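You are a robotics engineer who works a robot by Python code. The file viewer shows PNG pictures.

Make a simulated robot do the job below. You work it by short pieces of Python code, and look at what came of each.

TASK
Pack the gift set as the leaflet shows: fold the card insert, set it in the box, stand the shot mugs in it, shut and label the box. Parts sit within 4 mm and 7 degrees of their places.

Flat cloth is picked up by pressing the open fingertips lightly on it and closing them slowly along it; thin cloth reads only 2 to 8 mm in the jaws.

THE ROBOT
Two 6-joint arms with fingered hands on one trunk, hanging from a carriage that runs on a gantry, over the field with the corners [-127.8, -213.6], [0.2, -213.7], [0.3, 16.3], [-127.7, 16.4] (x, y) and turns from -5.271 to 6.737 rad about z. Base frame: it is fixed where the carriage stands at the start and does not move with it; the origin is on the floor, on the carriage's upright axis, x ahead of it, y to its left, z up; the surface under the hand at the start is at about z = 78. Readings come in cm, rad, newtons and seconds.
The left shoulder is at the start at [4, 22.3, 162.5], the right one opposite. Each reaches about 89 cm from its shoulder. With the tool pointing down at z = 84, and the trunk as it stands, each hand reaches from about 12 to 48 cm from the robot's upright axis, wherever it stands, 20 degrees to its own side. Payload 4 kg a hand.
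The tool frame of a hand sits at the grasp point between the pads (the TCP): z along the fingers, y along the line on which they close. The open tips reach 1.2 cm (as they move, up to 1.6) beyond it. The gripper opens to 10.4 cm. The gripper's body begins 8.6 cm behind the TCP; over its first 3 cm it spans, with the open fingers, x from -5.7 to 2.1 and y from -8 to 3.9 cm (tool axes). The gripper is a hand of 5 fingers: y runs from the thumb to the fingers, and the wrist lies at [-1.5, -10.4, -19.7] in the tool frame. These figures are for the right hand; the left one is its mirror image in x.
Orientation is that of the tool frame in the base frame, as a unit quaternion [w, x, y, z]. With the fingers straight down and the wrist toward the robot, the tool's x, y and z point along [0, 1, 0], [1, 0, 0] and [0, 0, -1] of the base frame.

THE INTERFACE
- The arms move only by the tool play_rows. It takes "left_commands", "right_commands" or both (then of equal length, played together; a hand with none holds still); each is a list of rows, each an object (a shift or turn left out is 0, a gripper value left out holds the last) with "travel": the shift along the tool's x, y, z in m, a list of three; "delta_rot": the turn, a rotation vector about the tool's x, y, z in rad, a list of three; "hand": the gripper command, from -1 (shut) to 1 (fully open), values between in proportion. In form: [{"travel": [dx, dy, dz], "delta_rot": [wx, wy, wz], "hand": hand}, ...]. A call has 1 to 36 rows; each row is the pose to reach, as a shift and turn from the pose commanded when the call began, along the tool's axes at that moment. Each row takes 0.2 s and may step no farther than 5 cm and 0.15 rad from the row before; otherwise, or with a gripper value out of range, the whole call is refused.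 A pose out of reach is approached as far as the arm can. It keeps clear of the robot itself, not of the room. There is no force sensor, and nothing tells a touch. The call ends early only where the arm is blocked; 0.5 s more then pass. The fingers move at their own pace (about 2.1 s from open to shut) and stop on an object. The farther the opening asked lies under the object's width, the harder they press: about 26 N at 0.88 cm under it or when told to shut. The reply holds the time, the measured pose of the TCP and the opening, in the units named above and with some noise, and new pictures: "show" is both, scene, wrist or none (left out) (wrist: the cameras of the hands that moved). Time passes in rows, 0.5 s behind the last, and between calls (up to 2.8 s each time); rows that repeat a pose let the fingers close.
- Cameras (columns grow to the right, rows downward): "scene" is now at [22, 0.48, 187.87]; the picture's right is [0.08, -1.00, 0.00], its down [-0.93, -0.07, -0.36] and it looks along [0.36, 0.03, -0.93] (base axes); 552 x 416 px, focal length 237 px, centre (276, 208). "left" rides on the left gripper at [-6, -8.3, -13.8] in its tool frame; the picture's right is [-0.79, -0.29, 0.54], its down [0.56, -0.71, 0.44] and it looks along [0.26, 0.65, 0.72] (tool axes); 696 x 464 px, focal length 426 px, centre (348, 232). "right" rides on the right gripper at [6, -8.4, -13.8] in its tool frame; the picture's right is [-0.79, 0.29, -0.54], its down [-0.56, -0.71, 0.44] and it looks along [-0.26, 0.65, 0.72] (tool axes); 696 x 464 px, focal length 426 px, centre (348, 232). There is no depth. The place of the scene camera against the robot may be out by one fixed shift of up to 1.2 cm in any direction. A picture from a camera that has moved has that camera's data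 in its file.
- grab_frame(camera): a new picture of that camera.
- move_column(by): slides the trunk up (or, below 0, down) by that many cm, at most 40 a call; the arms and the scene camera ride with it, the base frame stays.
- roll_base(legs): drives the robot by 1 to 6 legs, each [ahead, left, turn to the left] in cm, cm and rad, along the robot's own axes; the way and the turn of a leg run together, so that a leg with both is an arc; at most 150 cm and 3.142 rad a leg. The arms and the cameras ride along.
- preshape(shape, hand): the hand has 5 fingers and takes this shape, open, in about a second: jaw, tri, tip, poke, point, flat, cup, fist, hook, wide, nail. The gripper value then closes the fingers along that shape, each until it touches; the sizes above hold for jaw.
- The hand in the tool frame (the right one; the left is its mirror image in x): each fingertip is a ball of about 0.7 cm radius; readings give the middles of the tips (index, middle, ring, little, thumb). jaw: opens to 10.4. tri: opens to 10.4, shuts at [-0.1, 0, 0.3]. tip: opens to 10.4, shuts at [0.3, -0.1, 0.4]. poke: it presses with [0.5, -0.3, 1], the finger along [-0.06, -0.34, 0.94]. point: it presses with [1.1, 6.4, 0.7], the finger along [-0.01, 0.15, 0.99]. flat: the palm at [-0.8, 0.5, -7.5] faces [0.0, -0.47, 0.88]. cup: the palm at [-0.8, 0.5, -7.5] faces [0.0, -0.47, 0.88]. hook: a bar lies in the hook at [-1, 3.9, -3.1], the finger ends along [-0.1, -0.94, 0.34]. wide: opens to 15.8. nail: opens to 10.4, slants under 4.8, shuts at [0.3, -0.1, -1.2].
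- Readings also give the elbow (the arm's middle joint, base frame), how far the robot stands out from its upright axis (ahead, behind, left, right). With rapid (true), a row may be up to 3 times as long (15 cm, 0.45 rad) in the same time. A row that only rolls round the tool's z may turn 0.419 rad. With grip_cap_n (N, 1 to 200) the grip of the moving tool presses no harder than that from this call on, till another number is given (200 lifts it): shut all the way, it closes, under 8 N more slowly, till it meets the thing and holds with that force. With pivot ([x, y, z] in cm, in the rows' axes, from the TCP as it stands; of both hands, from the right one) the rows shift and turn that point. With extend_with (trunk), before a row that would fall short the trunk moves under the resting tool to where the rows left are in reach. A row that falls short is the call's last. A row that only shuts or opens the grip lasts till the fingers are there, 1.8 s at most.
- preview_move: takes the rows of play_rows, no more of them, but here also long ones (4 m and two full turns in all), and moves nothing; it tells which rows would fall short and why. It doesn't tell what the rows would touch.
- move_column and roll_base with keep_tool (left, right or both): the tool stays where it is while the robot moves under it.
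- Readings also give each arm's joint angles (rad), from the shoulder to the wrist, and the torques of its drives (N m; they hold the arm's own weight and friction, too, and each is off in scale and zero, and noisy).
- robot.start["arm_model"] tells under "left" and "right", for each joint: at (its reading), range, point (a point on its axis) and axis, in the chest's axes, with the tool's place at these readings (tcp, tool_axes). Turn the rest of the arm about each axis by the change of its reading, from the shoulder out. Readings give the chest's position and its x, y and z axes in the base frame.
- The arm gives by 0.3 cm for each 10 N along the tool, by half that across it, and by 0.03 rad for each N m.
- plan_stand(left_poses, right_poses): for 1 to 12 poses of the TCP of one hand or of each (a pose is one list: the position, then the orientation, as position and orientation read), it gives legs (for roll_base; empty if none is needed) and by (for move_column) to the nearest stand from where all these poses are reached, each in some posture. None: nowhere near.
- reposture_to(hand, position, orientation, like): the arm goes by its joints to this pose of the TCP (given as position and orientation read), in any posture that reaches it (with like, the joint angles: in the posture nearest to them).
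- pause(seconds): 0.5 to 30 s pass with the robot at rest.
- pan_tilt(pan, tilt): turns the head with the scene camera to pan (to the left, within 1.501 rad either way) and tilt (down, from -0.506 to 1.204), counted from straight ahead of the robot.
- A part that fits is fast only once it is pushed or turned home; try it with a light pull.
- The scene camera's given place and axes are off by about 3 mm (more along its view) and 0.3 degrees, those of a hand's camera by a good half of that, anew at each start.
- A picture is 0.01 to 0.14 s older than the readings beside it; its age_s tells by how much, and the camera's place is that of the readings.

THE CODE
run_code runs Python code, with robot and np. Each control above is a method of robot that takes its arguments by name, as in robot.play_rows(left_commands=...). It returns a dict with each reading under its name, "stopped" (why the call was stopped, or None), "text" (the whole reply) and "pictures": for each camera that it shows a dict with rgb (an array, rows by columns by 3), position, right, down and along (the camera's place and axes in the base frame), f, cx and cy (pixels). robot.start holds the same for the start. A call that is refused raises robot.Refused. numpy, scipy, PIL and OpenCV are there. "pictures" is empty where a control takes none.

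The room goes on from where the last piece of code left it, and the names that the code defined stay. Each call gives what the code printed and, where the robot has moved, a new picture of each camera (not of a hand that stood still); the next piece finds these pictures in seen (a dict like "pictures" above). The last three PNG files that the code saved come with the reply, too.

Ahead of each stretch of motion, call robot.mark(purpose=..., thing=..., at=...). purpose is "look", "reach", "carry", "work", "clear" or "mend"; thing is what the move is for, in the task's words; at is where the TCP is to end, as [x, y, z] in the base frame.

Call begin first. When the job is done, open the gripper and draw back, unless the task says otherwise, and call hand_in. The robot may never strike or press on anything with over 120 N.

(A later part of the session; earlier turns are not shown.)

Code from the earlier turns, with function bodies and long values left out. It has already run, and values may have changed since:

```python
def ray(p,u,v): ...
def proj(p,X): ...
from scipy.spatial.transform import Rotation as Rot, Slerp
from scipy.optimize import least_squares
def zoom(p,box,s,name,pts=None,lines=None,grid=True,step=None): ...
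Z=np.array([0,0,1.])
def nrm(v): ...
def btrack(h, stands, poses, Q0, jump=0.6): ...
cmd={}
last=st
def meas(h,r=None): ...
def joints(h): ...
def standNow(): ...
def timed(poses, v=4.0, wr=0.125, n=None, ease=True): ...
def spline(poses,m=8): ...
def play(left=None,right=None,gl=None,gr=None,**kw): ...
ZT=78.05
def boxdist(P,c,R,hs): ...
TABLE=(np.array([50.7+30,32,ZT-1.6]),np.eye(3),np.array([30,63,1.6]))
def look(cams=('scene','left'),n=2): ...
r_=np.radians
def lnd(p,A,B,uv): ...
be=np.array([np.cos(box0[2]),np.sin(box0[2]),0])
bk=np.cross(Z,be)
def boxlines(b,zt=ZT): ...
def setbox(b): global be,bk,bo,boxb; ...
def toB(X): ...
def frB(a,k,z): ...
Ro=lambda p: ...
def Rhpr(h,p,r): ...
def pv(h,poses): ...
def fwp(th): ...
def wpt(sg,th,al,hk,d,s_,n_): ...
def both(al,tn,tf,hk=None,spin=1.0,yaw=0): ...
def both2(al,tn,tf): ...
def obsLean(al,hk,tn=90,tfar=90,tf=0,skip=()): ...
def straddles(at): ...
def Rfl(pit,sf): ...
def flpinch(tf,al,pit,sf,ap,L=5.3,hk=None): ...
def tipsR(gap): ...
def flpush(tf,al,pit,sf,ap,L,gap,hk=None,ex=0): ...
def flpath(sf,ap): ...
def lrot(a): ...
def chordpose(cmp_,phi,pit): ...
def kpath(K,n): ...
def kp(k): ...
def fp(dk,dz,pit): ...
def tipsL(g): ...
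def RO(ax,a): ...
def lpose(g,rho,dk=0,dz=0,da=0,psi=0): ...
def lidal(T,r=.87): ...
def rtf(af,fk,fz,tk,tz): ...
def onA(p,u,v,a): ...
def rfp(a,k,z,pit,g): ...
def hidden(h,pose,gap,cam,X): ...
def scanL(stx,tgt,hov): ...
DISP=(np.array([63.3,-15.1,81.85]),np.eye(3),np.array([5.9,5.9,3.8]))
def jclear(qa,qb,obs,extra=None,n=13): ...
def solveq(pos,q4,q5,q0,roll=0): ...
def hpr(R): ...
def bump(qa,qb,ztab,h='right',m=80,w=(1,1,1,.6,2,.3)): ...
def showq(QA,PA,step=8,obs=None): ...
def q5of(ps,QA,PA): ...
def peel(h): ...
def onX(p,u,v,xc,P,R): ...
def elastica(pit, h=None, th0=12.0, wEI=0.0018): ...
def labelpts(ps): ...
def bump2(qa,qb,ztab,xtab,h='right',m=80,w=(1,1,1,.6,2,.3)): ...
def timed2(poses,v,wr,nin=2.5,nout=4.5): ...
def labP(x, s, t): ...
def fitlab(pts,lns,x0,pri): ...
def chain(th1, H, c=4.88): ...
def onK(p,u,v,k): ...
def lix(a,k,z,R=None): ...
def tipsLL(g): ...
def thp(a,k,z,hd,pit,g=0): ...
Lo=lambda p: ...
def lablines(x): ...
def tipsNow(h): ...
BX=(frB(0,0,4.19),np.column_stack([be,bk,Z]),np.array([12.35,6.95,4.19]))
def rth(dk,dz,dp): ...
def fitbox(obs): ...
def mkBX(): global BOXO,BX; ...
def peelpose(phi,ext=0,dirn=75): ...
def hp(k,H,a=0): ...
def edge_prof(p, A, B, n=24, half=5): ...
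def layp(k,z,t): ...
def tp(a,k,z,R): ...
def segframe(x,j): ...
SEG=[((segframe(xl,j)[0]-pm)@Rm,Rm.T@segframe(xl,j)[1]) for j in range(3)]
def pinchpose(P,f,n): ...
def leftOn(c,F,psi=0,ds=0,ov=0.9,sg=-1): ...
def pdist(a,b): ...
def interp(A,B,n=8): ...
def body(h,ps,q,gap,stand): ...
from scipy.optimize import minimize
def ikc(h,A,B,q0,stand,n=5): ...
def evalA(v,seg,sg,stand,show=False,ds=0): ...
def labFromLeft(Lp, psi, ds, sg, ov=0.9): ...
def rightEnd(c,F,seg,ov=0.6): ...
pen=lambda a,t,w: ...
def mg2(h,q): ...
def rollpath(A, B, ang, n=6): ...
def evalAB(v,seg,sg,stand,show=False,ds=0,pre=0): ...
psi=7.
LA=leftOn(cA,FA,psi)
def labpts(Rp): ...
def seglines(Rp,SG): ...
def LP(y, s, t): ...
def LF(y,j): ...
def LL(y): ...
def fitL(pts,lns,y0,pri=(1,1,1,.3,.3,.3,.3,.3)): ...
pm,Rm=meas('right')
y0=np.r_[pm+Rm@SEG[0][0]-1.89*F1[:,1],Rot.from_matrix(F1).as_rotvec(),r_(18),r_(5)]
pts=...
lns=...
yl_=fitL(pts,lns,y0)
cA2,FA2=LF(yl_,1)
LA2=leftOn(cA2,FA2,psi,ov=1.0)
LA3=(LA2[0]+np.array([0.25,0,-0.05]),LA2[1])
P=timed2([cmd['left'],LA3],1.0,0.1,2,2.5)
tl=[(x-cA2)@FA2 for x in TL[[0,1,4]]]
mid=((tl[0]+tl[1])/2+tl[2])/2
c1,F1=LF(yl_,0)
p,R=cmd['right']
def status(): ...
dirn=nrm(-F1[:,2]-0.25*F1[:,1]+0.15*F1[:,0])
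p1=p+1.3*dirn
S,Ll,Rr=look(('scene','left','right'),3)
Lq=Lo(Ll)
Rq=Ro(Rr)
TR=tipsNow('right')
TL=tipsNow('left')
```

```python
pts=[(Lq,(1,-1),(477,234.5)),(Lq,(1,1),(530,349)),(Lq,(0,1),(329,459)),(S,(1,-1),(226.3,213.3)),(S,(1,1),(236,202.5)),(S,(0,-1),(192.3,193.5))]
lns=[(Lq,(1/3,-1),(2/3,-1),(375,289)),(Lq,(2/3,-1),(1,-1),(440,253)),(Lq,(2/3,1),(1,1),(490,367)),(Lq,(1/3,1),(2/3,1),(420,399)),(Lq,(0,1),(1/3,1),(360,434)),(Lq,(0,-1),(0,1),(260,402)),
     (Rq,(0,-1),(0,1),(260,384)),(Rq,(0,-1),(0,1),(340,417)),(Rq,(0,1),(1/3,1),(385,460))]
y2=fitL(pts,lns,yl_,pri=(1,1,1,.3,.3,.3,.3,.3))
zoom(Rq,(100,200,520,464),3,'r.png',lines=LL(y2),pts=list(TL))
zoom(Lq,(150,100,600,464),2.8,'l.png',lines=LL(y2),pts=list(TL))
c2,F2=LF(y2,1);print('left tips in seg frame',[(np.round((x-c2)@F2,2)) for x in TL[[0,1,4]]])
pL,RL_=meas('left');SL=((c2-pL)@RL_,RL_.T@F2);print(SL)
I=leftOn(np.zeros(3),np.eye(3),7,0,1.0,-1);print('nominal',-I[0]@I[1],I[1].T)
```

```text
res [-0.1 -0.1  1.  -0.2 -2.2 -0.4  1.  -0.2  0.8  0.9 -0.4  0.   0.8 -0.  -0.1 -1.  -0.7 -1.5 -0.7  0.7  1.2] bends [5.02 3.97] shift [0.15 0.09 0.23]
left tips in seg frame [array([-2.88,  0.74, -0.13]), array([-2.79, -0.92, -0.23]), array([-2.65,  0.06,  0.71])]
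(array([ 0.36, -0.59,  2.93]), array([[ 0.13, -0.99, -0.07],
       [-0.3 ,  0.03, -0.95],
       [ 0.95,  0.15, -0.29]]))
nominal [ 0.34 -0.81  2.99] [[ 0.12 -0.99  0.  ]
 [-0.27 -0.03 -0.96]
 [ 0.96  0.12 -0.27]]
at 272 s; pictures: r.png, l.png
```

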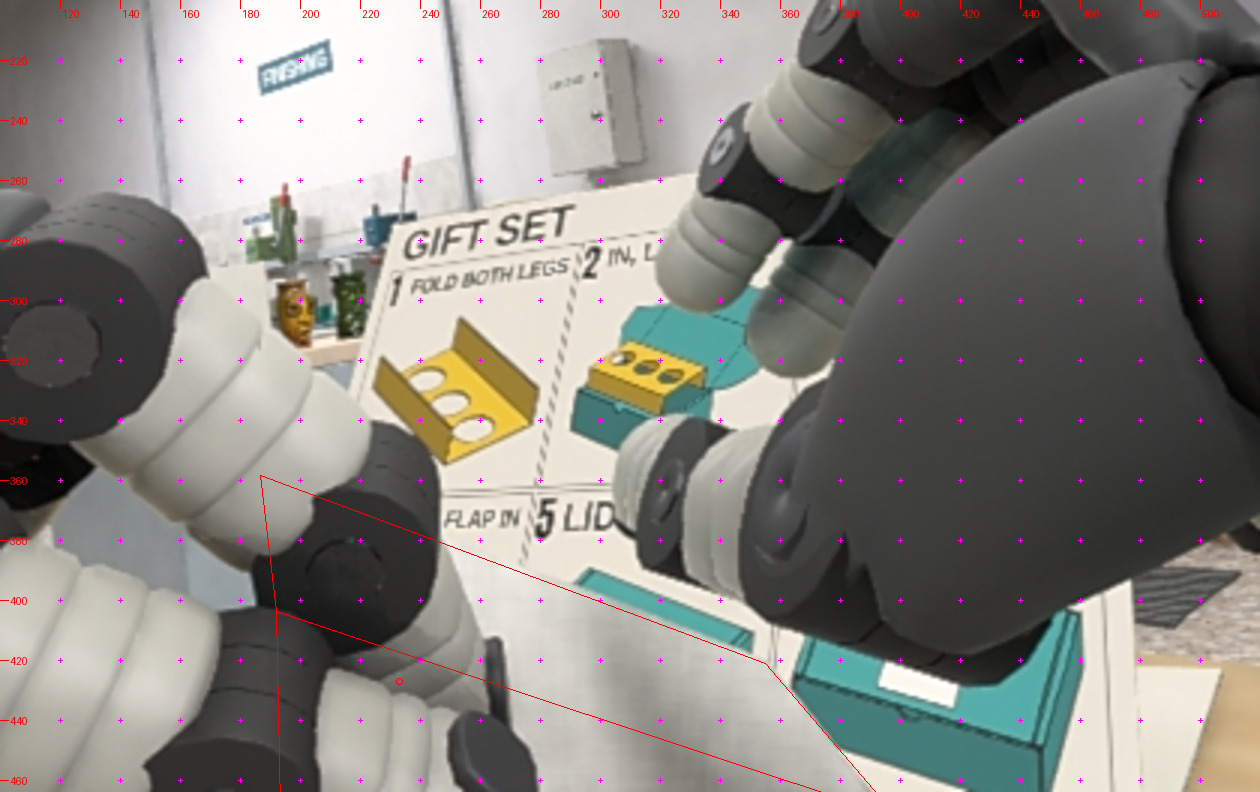

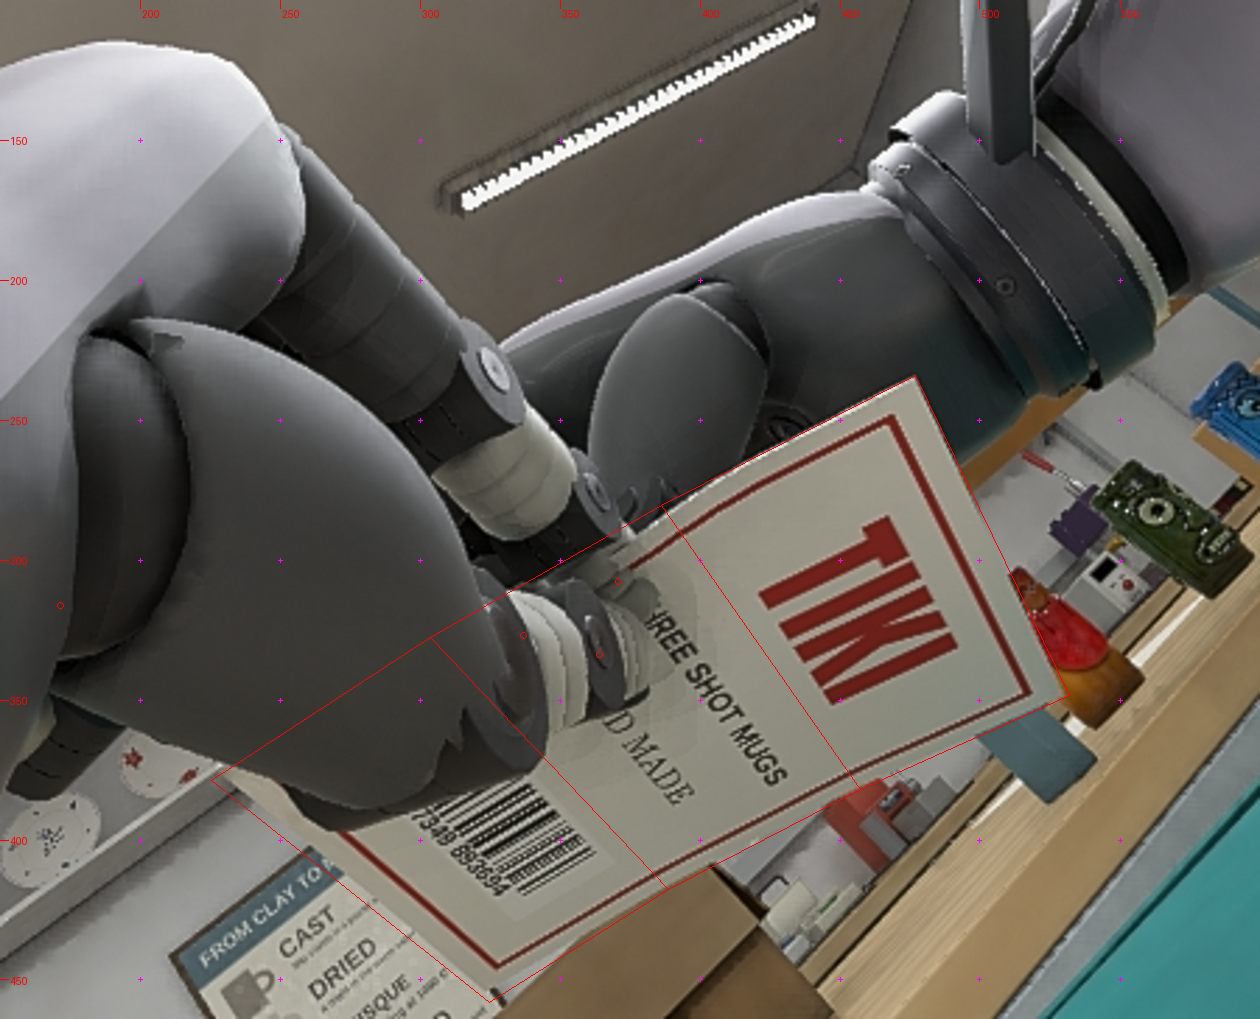

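```python
qL0=joints('left');qR0=joints('right');L0=cmd['left'];R0=cmd['right'];stand=standNow()
dpush=-2.6*be+7.5*bk;print('box after',frB(0,0,0)+dpush)
BX2=(BX[0]+dpush,BX[1],BX[2])
def leftFrom(c,F):
    R=F@SL[1].T;return c-R@SL[0],R
def labW(c,F):
    P=np.array([c+F@[t_,s_,0] for s_ in np.linspace(-5.67,5.67,7) for t_ in(-3.8,-1.9,0,1.9,3.8)]);return P,np.zeros(len(P))
hov=frB(0,-0.7,17.9)+dpush
def evalB(v,show=False):
    hB,pB,rB,xB,yB,zB=v
    RB=(np.array([xB,yB,zB]),Rhpr(hB,pB,rB));I=rightEnd(np.zeros(3),np.eye(3),1,0.5);FB=RB[1]@I[1].T;cB=RB[0]-FB@I[0];LB=leftFrom(cB,FB)
    a,ok1=ikc('left',L0,LB,qL0,stand,4);b,ok2=ikc('right',R0,RB,qR0,stand,4)
    if not(ok1 and ok2):return 5e2
    J=.1*(((a-qL0)**2).sum())+.002*np.sum((RB[0]-hov)**2)+.6*Rot.from_matrix(RB[1]@Rhpr(74,31,-2).T).magnitude()**2
    bl=body('left',LB,a,3,stand);br=body('right',RB,b,2,stand)
    cl=min(min((boxdist(b_[0],*o)-b_[1]).min() for o in(BX2,TABLE)) for b_ in(bl,br,labW(cB,FB)));hh=pdist(bl,br);mg=min(mg2('left',a),mg2('right',b))
    J+=pen(mg,.3,30)+pen(a[1],-.14,40)+pen(b[1],-.08,40)+pen(cl,3,1)+pen(hh,1.7,3)+pen(a[2],.75,10)+pen(b[2],.75,10)
    if show:print('J %.2f mg %.2f cl %.1f hh %.1f'%(J,mg,cl,hh),'L',hpr(LB[1]),LB[0],'R',hpr(RB[1]),RB[0],'ql',a,'qr',b);return RB,LB,cB,FB
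    return J
sc=np.array([15,15,15,5,5,5.]);v0=np.array([94,53,4,66,46,108.])
s=minimize(lambda u:evalB(v0+u*sc),np.zeros(6),method='Nelder-Mead',options=dict(maxfev=700,adaptive=True,initial_simplex=np.vstack([np.zeros(6),np.eye(6)*.7])))
vB=v0+s.x*sc;RB,LB,cB,FB=evalB(vB,True);print(cB,FB)
```

```text
box after [68.32 35.5  78.05]
J 0.57 mg 0.29 cl 3.0 hh 3.5 L [-24.  23.  65.] [59.33 43.36 96.32] R [103.  60.  11.] [ 63.06  41.35 100.85] ql [ 0.79 -0.16  1.11  1.03 -1.66 -2.71] qr [ 0.75 -0.05  1.35  0.89 -1.38 -0.64]
[62.17 42.67 95.61] [[ 0.97 -0.16  0.17]
 [-0.13  0.24  0.96]
 [-0.2  -0.96  0.21]]
at 272 s; pictures: none, as the robot has not moved
```

```python
RB=(RB[0]+2*Z,RB[1]);LB=(LB[0]+2*Z,LB[1]);cB=cB+2*Z
Rp=Rhpr(np.degrees(boxb[2])+90,40,0);FT=np.array([-.14,1.47,.45])
def fpp(X):return X-Rp@FT,Rp
C0=frB(2.4,-6.93-0.7,5.8);u=nrm(dpush)
p,R=R0;Rm1=Slerp([0,1],Rot.from_matrix([R,Rp]))([0.12,0.75]).as_matrix()
W=[R0,(p+np.array([1.6,-2.5,1.3]),Rm1[0]),(frB(2.6,-10.2,13.5),Rm1[1]),fpp(C0-2.6*u+1.2*Z),fpp(C0-1.0*u)]
Pr=timed2(spline(W),2.6,0.11,2.5,2.5)+timed2([fpp(C0-1.0*u),fpp(C0+dpush)],0.95,0.1,1,3)
Pl=timed2([L0,LB],1.5,0.1,3,3);print(len(Pr),len(Pl));n=len(Pr)
Pl=[L0]*5+Pl;Pl+=[Pl[-1]]*(n-len(Pl))
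Ql,fl=btrack('left',[stand],Pl,[qL0],jump=.9);Qr,fr=btrack('right',[stand],Pr,[qR0],jump=.9);print(fl,fr)
for i in range(n):
    bl=body('left',Pl[i],Ql[i,0],0,stand);br=body('right',Pr[i],Qr[i,0],1.5,stand);lw=labW(Pl[i][0]+Pl[i][1]@SL[0],Pl[i][1]@SL[1])
    print(i,'hh %.1f lab-right %.1f'%(pdist(bl,br),pdist(br,lw)),'box r %.1f'%((boxdist(br[0],*BX)-br[1]).min()),'box2 l %.1f lab %.1f'%((boxdist(bl[0],*BX2)-bl[1]).min(),boxdist(lw[0],*BX2).min()),'tab %.1f disp %.1f'%((boxdist(br[0],*TABLE)-br[1]).min(),(boxdist(br[0],*DISP)-br[1]).min()),Qr[i,0,:2],Ql[i,0,:2])
pv('left',Pl);pv('right',Pr)
```

```text
29 18
[-1] [-1]
0 hh 2.5 lab-right 1.9 box r 6.1 box2 l 8.5 lab 5.9 tab 14.0 disp 25.8 [0.45 0.01] [ 0.62 -0.13]
1 hh 4.1 lab-right 3.2 box r 7.5 box2 l 8.5 lab 5.9 tab 15.1 disp 24.7 [0.47 0.04] [ 0.62 -0.13]
2 hh 5.6 lab-right 4.6 box r 9.1 box2 l 8.5 lab 5.9 tab 15.8 disp 22.9 [0.45 0.1 ] [ 0.62 -0.13]
3 hh 6.8 lab-right 5.4 box r 10.5 box2 l 8.5 lab 5.9 tab 15.9 disp 21.2 [0.42 0.16] [ 0.62 -0.13]
4 hh 8.1 lab-right 6.1 box r 11.1 box2 l 8.5 lab 5.9 tab 15.8 disp 19.0 [0.39 0.22] [ 0.62 -0.13]
5 hh 9.8 lab-right 6.9 box r 10.5 box2 l 8.5 lab 5.8 tab 15.4 disp 16.8 [0.36 0.29] [ 0.63 -0.13]
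6 hh 11.5 lab-right 7.9 box r 9.7 box2 l 8.6 lab 5.5 tab 15.0 disp 14.6 [0.33 0.35] [ 0.64 -0.13]
7 hh 13.3 lab-right 9.8 box r 8.8 box2 l 8.8 lab 5.2 tab 14.4 disp 12.4 [0.3  0.41] [ 0.67 -0.12]
8 hh 15.4 lab-right 12.0 box r 7.7 box2 l 9.0 lab 5.0 tab 13.7 disp 10.3 [0.27 0.47] [ 0.69 -0.11]
9 hh 17.5 lab-right 13.9 box r 6.5 box2 l 9.2 lab 4.7 tab 12.9 disp 8.3 [0.25 0.52] [ 0.71 -0.11]
10 hh 19.6 lab-right 15.8 box r 5.4 box2 l 9.4 lab 4.5 tab 12.0 disp 6.4 [0.23 0.56] [ 0.73 -0.11]
11 hh 21.4 lab-right 17.5 box r 4.7 box2 l 9.7 lab 4.3 tab 11.0 disp 4.8 [0.23 0.58] [ 0.74 -0.11]
12 hh 22.9 lab-right 18.7 box r 3.8 box2 l 9.9 lab 4.2 tab 9.0 disp 3.3 [0.25 0.57] [ 0.76 -0.11]
13 hh 24.1 lab-right 20.0 box r 2.5 box2 l 10.2 lab 4.1 tab 6.6 disp 1.7 [0.27 0.55] [ 0.77 -0.11]
14 hh 25.2 lab-right 21.4 box r 2.5 box2 l 10.3 lab 4.1 tab 4.2 disp 0.2 [0.3  0.52] [ 0.78 -0.11]
15 hh 24.9 lab-right 21.4 box r 1.5 box2 l 10.4 lab 4.1 tab 3.1 disp 0.5 [0.32 0.49] [ 0.79 -0.11]
16 hh 24.9 lab-right 21.7 box r 1.0 box2 l 10.3 lab 4.1 tab 2.9 disp 0.9 [0.33 0.48] [ 0.79 -0.12]
17 hh 24.6 lab-right 21.8 box r 0.3 box2 l 10.3 lab 4.2 tab 2.9 disp 1.6 [0.33 0.47] [ 0.8  -0.13]
18 hh 24.2 lab-right 21.7 box r -0.5 box2 l 10.3 lab 4.4 tab 2.9 disp 2.4 [0.34 0.45] [ 0.8  -0.14]
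19 hh 23.7 lab-right 21.6 box r -1.3 box2 l 10.3 lab 4.6 tab 2.9 disp 3.2 [0.35 0.43] [ 0.8  -0.15]
20 hh 23.3 lab-right 21.4 box r -2.1 box2 l 10.3 lab 4.8 tab 2.9 disp 4.1 [0.35 0.41] [ 0.8  -0.15]
21 hh 22.7 lab-right 21.0 box r -2.9 box2 l 10.4 lab 4.9 tab 2.9 disp 4.9 [0.36 0.4 ] [ 0.8  -0.16]
22 hh 22.0 lab-right 20.3 box r -3.3 box2 l 10.4 lab 5.0 tab 2.9 disp 5.7 [0.37 0.38] [ 0.8  -0.16]
23 hh 21.3 lab-right 19.5 box r -3.3 box2 l 10.4 lab 5.0 tab 2.9 disp 6.6 [0.38 0.36] [ 0.8  -0.16]
24 hh 20.6 lab-right 18.7 box r -3.4 box2 l 10.4 lab 5.0 tab 2.9 disp 7.4 [0.39 0.35] [ 0.8  -0.16]
25 hh 19.8 lab-right 17.9 box r -4.2 box2 l 10.4 lab 5.0 tab 2.9 disp 8.3 [0.4  0.33] [ 0.8  -0.16]
26 hh 19.2 lab-right 17.2 box r -4.4 box2 l 10.4 lab 5.0 tab 2.9 disp 9.0 [0.4  0.31] [ 0.8  -0.16]
27 hh 18.9 lab-right 16.7 box r -4.4 box2 l 10.4 lab 5.0 tab 2.9 disp 9.5 [0.41 0.31] [ 0.8  -0.16]
28 hh 18.7 lab-right 16.6 box r -4.4 box2 l 10.4 lab 5.0 tab 2.9 disp 9.6 [0.41 0.3 ] [ 0.8  -0.16]
preview left 29 every row is in reach
preview right 29 every row is in reach
at 272 s; pictures: scene
```

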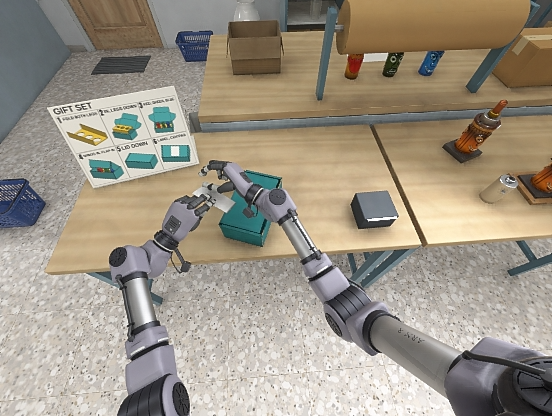

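```python
print(DISP)
Rp=Rhpr(np.degrees(boxb[2])+90,53,0)
C0=frB(2.4,-6.93-0.7,6.3)
Rm1=Slerp([0,1],Rot.from_matrix([R,Rp]))([0.12,0.8]).as_matrix()
W=[R0,(p+np.array([1.6,-2.5,1.3]),Rm1[0]),(frB(2.6,-10.0,13.5),Rm1[1]),fpp(C0-2.2*u+1.3*Z),fpp(C0-0.9*u)]
Pr=timed2(spline(W),2.6,0.11,2.5,2.5)+timed2([fpp(C0-0.9*u),fpp(C0+dpush)],0.95,0.1,1,3)
Pl=timed2([L0,LB],1.5,0.1,3,3);n=len(Pr)
Pl=[L0]*5+Pl;Pl+=[Pl[-1]]*(n-len(Pl))
Ql,fl=btrack('left',[stand],Pl,[qL0],jump=.9);Qr,fr=btrack('right',[stand],Pr,[qR0],jump=.9);print(fl,fr,n)
for i in range(n):
    bl=body('left',Pl[i],Ql[i,0],0,stand);br=body('right',Pr[i],Qr[i,0],1.5,stand);lw=labW(Pl[i][0]+Pl[i][1]@SL[0],Pl[i][1]@SL[1])
    print(i,'hh %.1f lab-right %.1f'%(pdist(bl,br),pdist(br,lw)),'box r %.1f'%((boxdist(br[0],*BX)-br[1]).min()),'tab %.1f disp %.1f'%((boxdist(br[0],*TABLE)-br[1]).min(),(boxdist(br[0],*DISP)-br[1]).min()),Qr[i,0])
pv('left',Pl);pv('right',Pr)
```

```text
(array([ 63.3 , -15.1 ,  81.85]), array([[1., 0., 0.],
       [0., 1., 0.],
       [0., 0., 1.]]), array([5.9, 5.9, 3.8]))
[-1] [-1] 29
0 hh 2.5 lab-right 1.9 box r 6.2 tab 14.1 disp 25.8 [ 0.45  0.01  1.4   1.48 -0.49 -0.66]
1 hh 4.0 lab-right 3.2 box r 7.9 tab 15.5 disp 25.0 [ 0.47  0.04  1.41  1.43 -0.53 -0.61]
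2 hh 5.6 lab-right 4.5 box r 9.9 tab 16.7 disp 23.5 [ 0.46  0.09  1.46  1.38 -0.59 -0.58]
3 hh 6.7 lab-right 5.4 box r 11.5 tab 17.2 disp 21.9 [ 0.43  0.15  1.5   1.38 -0.63 -0.57]
4 hh 8.0 lab-right 6.0 box r 11.4 tab 17.5 disp 20.0 [ 0.41  0.21  1.53  1.41 -0.66 -0.58]
5 hh 9.6 lab-right 6.8 box r 10.7 tab 17.5 disp 18.2 [ 0.38  0.27  1.56  1.45 -0.69 -0.6 ]
6 hh 11.1 lab-right 7.9 box r 10.0 tab 17.4 disp 16.4 [ 0.35  0.33  1.58  1.49 -0.71 -0.64]
7 hh 12.8 lab-right 9.6 box r 9.1 tab 17.1 disp 14.7 [ 0.33  0.38  1.59  1.55 -0.72 -0.68]
8 hh 14.8 lab-right 11.6 box r 8.0 tab 16.4 disp 13.1 [ 0.3   0.44  1.59  1.6  -0.74 -0.74]
9 hh 16.8 lab-right 13.3 box r 6.8 tab 15.2 disp 11.6 [ 0.28  0.49  1.58  1.66 -0.76 -0.8 ]
10 hh 18.9 lab-right 15.2 box r 5.8 tab 13.8 disp 10.3 [ 0.26  0.53  1.57  1.69 -0.78 -0.87]
11 hh 20.8 lab-right 16.9 box r 5.0 tab 12.1 disp 9.3 [ 0.25  0.55  1.55  1.68 -0.82 -0.94]
12 hh 22.0 lab-right 18.2 box r 4.0 tab 10.0 disp 8.6 [ 0.26  0.55  1.51  1.64 -0.87 -1.01]
13 hh 22.8 lab-right 19.5 box r 2.5 tab 7.8 disp 7.3 [ 0.26  0.53  1.47  1.61 -0.9  -1.09]
14 hh 23.8 lab-right 20.6 box r 2.1 tab 5.4 disp 5.8 [ 0.27  0.51  1.41  1.6  -0.92 -1.18]
15 hh 23.7 lab-right 20.6 box r 1.3 tab 4.2 disp 5.3 [ 0.29  0.47  1.37  1.59 -0.92 -1.21]
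16 hh 23.7 lab-right 21.0 box r 0.9 tab 3.9 disp 5.4 [ 0.29  0.46  1.35  1.58 -0.92 -1.22]
17 hh 23.5 lab-right 21.1 box r 0.2 tab 3.9 disp 5.9 [ 0.3   0.44  1.35  1.56 -0.92 -1.21]
18 hh 23.0 lab-right 21.0 box r -0.6 tab 3.9 disp 6.5 [ 0.31  0.42  1.35  1.53 -0.92 -1.2 ]
19 hh 22.6 lab-right 20.9 box r -1.4 tab 3.9 disp 7.1 [ 0.32  0.4   1.35  1.51 -0.92 -1.19]
20 hh 22.2 lab-right 20.7 box r -2.2 tab 3.9 disp 7.8 [ 0.33  0.38  1.35  1.48 -0.92 -1.19]
21 hh 21.6 lab-right 20.2 box r -2.8 tab 3.9 disp 8.5 [ 0.34  0.36  1.34  1.46 -0.92 -1.18]
22 hh 21.0 lab-right 19.5 box r -2.8 tab 3.9 disp 9.2 [ 0.35  0.35  1.34  1.43 -0.92 -1.18]
23 hh 20.2 lab-right 18.6 box r -2.8 tab 3.9 disp 9.9 [ 0.36  0.33  1.33  1.41 -0.92 -1.17]
24 hh 19.5 lab-right 17.8 box r -3.0 tab 3.9 disp 10.6 [ 0.37  0.31  1.33  1.39 -0.92 -1.17]
25 hh 18.8 lab-right 17.0 box r -3.8 tab 3.9 disp 11.4 [ 0.38  0.29  1.32  1.37 -0.92 -1.17]
26 hh 18.2 lab-right 16.3 box r -4.5 tab 3.9 disp 12.0 [ 0.39  0.27  1.31  1.35 -0.92 -1.16]
27 hh 17.8 lab-right 15.8 box r -4.5 tab 3.9 disp 12.5 [ 0.39  0.26  1.31  1.34 -0.91 -1.16]
28 hh 17.7 lab-right 15.7 box r -4.5 tab 3.9 disp 12.6 [ 0.39  0.26  1.3   1.34 -0.91 -1.16]
preview left 29 every row is in reach
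preview right 29 every row is in reach
at 272 s; pictures: scene
```

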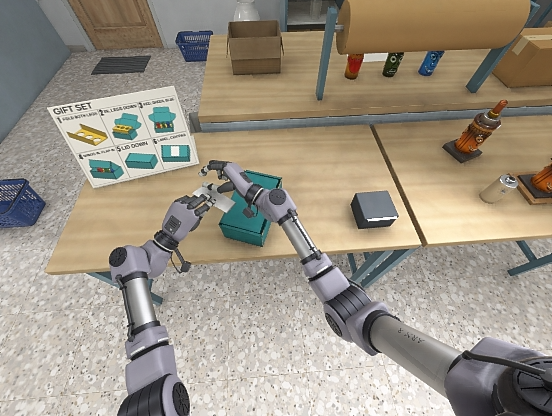

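```python
robot.mark(purpose='mend',thing='box',at=list(map(float,Pr[-1][0])))
play(left=Pl,right=Pr)
S,Ll,Rr=look(('scene','left','right'),4);Lq=Lo(Ll);Rq=Ro(Rr)
TR=tipsNow('right');TL=tipsNow('left')
bp=boxb.copy();bp[:2]+=dpush[:2]
pL,RL_=meas('left');c2=pL+RL_@SL[0];F2=RL_@SL[1];y3=np.r_[c2-5.675*F2[:,1],Rot.from_matrix(F2).as_rotvec(),0,0]
zoom(Rq,(0,0,696,464),2,'r.png',lines=LL(y3)+boxlines(bp))
zoom(Lq,(0,0,696,464),2,'l.png',lines=LL(y3)+boxlines(bp))
zoom(S,(175,160,285,260),10,'s.png',lines=LL(y3)+boxlines(bp))
```

```text
at 279 s; pictures: scene, right, left, r.png, l.png, s.png
```

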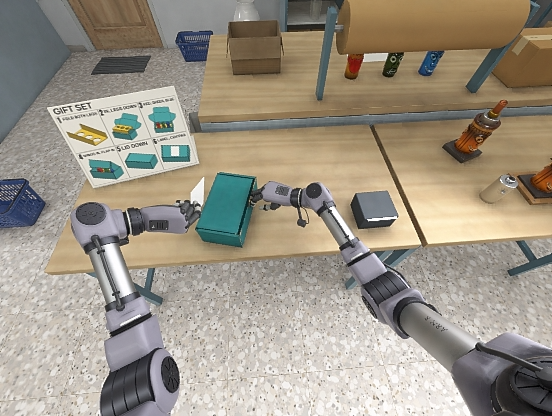

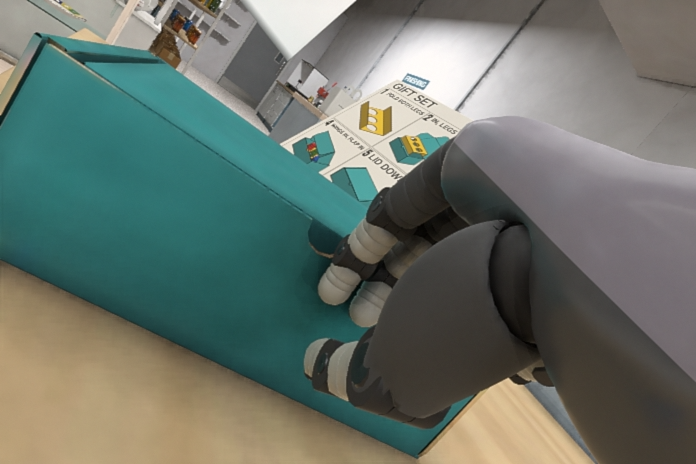

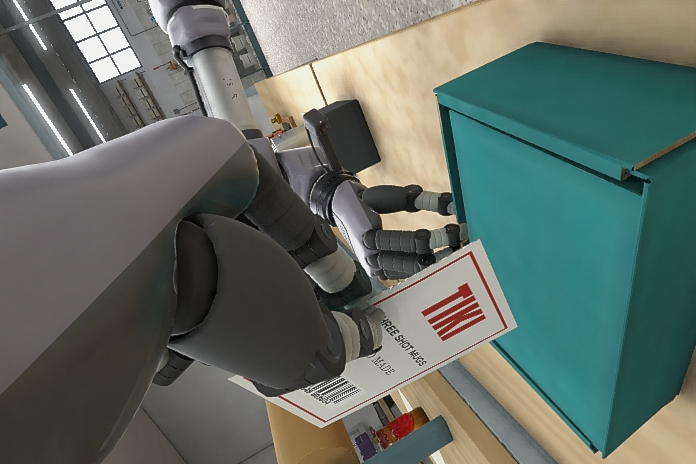

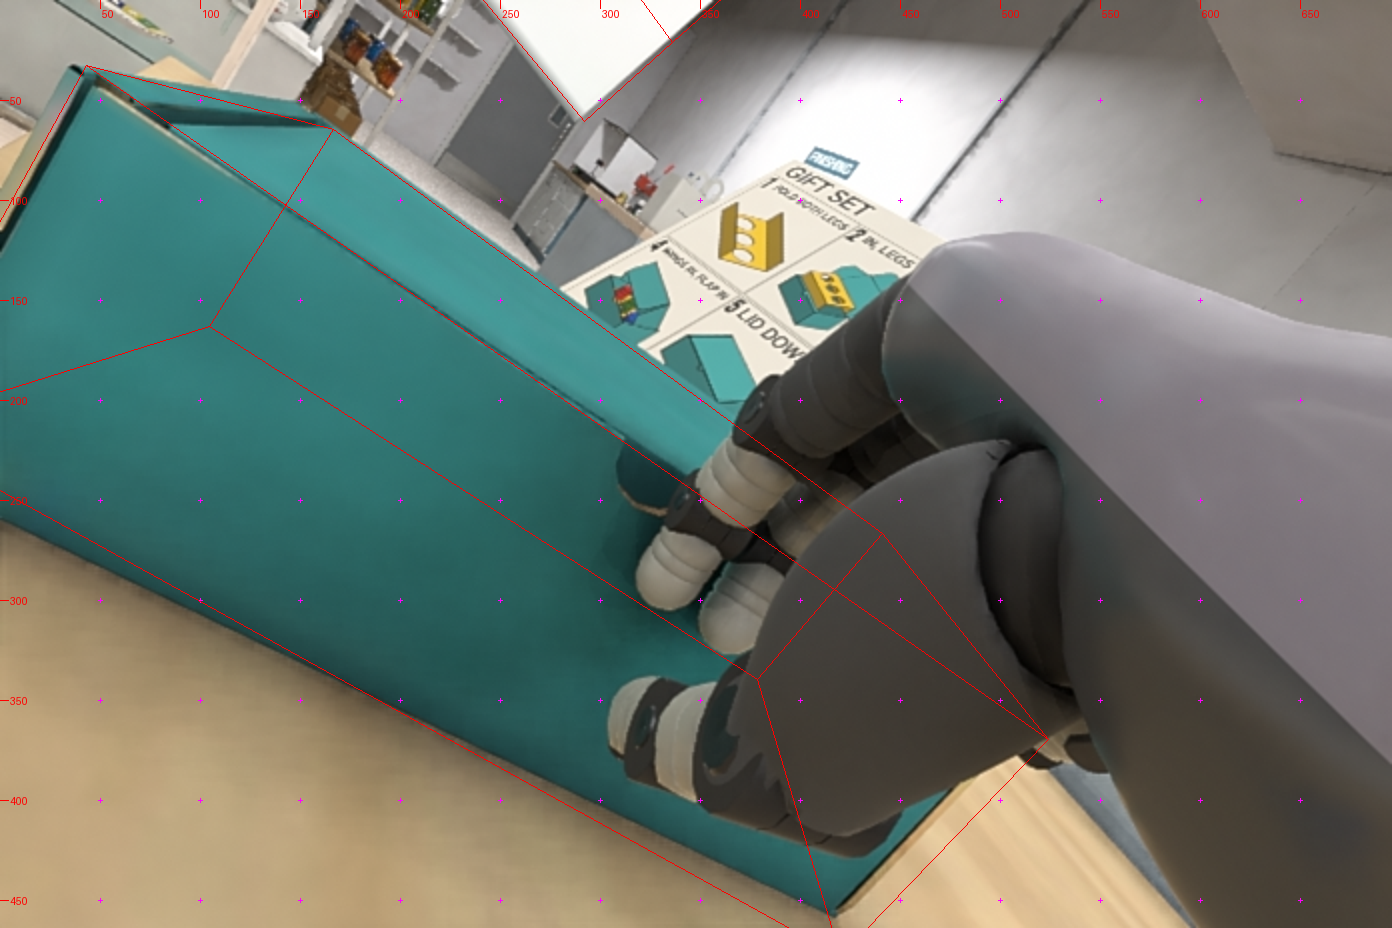

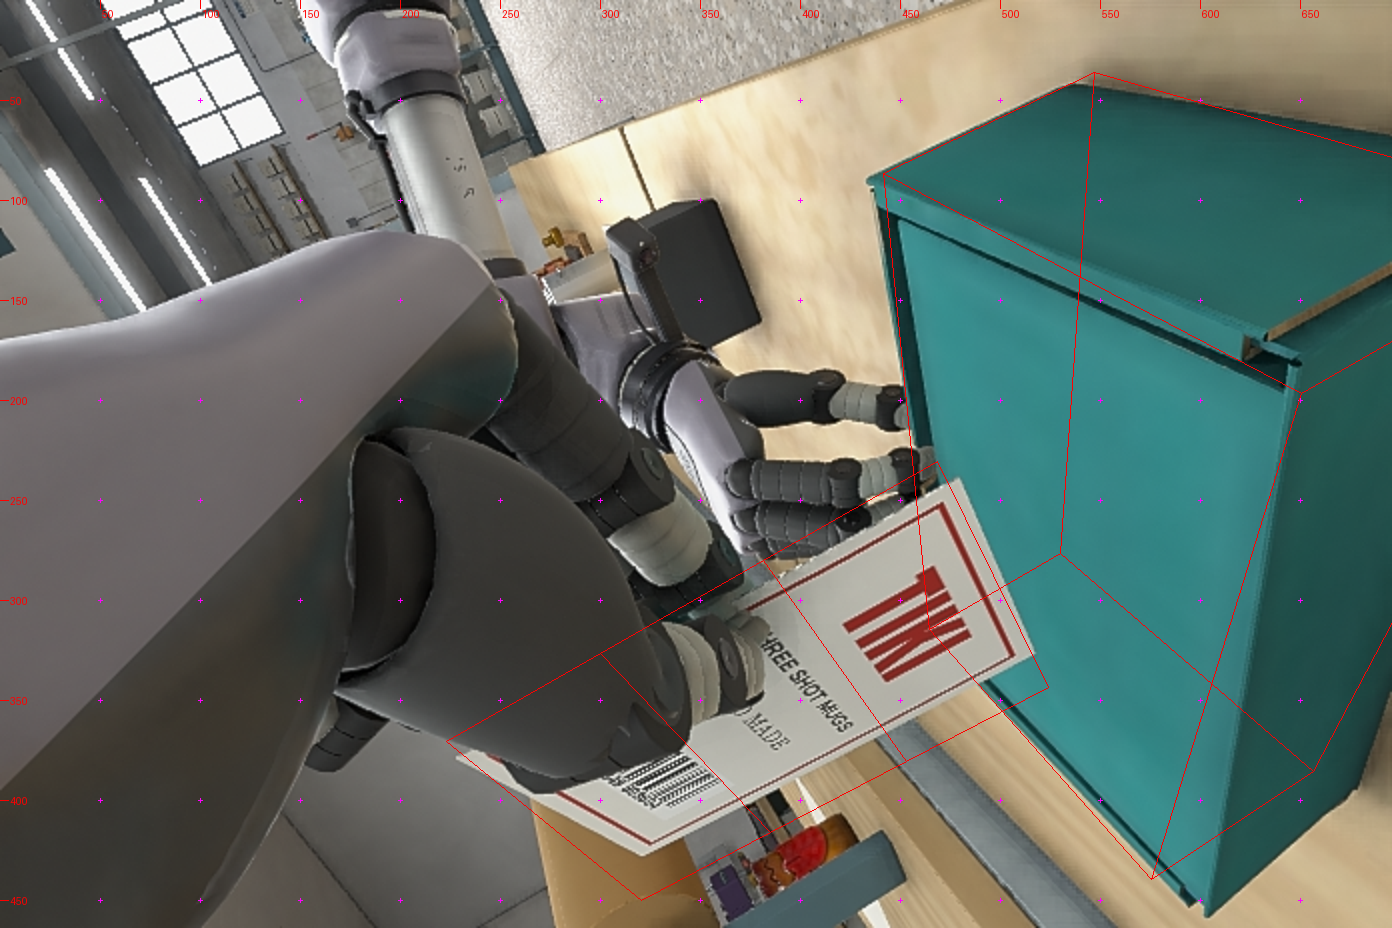

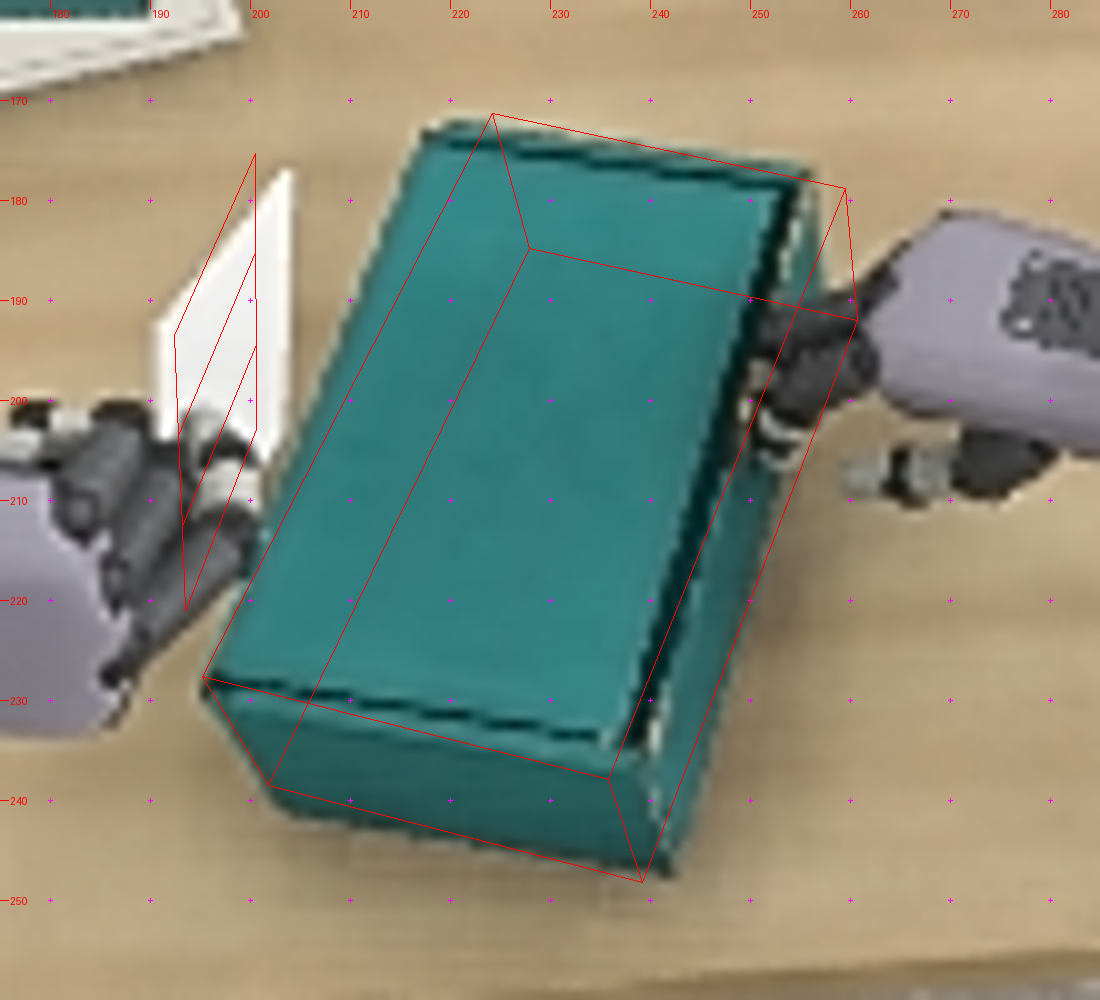

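```python
setbox(bp)
fitbox([(S,(-12.35,6.93,0),(203.5,241)),(S,(-12.35,-6.93,0),(242.3,247.8)),(S,(-12.35,-6.93,8.2),(239.7,237.2)),(S,(12.35,-6.93,8.2),(256.3,176.8)),(S,(12.35,6.93,8.2),(12.35,-6.93,8.2),(225,172)),
        (Lq,(-12.35,-6.93,8.25),(434,90)),(Lq,(-12.35,-6.93,0),(536,42)),(Lq,(12.35,6.93,0),(679,394)),(Lq,(-12.35,6.85,8.25),(633,166)),
        (Rq,(-12.35,-6.93,8.25),(36,32)),(Rq,(12.35,-6.93,0),(417,457)),(Rq,(-12.35,-6.93,0),(12.35,-6.93,0),(20,269))])
mkBX()
def onZ(p,u,v,z):
    d=ray(p,u,v);d=d[1] if isinstance(d,tuple) else d;o=np.array(p['position']);t=(ZT+z-o[2])/d[2];return toB(o+t*d)
print('lid corners L',onZ(Lq,449,109,8.2),onZ(Lq,642,195,8.35),onZ(Lq,603,457,8.35),onZ(Lq,650,183,8.3))
print('lid corners S',onZ(S,217,172.7,8.35),onZ(S,195,229,8.35),onZ(S,237,234.5,8.2),onZ(S,252.5,179,8.2))
pts=[(Lq,(1,-1),(481,239)),(Lq,(1,1),(517,326.5)),(Lq,(0,1),(321,428)),(Lq,(0,-1),(228,378)),(S,(0,1),(204,176.5)),(S,(0,-1),(190.3,192.5)),(Rq,(1,1),(291,59))]
lns=[(Lq,(1/3,-1),(2/3,-1),(385,291)),(Lq,(2/3,1),(1,1),(480,347)),(Lq,(1/3,1),(2/3,1),(420,378)),(Lq,(0,1),(1/3,1),(360,408)),(S,(1/3,1),(2/3,1),(204,192)),(Rq,(1,-1),(1,1),(245,2)),(Rq,(2/3,1),(1,1),(355,2))]
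y3=fitL(pts,lns,y3)
c2,F2=LF(y3,1);print('left tips in seg frame',[(np.round((x-c2)@F2,2)) for x in TL[[0,1,4]]]);SL=((c2-pL)@RL_,RL_.T@F2);print(SL)
zoom(Rq,(0,0,696,464),2,'r.png',lines=LL(y3)+boxlines(boxb))
zoom(Lq,(0,0,696,464),2,'l.png',lines=LL(y3)+boxlines(boxb))
zoom(S,(175,160,285,260),10,'s.png',lines=LL(y3)+boxlines(boxb))
```

```text
res [-0.2  1.  -0.2  0.1 -1.1  0.4 -0.7  0.9 -2.  -0.7 -0.4  0.3 -1.  -0.5  0.2 -1.9 -0.   1.9  0.7  0.2  0.6  0.4]
box [68.09 35.85] yaw -14.1 from start 1.9
lid corners L [-11.36  -5.39   8.2 ] [-11.42   7.63   8.35] [11.07  7.85  8.35] [-12.04   7.82   8.3 ]
lid corners S [11.99  7.79  8.35] [-11.91   7.62   8.35] [-11.48  -6.04   8.2 ] [11.37 -5.88  8.2 ]
res [-0.4  0.1  0.2  0.6 -0.6  0.3 -1.1  0.7  0.4  0.6  0.6  1.6 -1.1  2.3 -0.1  0.2  0.3 -0.1 -0.4 -1.6  0.9] bends [-0.49  0.68] shift [-0.1  -0.24 -0.2 ]
left tips in seg frame [array([-2.79,  0.45, -0.48]), array([-2.62, -1.17, -0.53]), array([-2.78, -0.13,  0.34])]
(array([ 0.22, -0.39,  2.98]), array([[ 0.14, -0.99, -0.03],
       [-0.1 ,  0.02, -0.99],
       [ 0.99,  0.14, -0.1 ]]))
at 279 s; pictures: r.png, l.png, s.png
```

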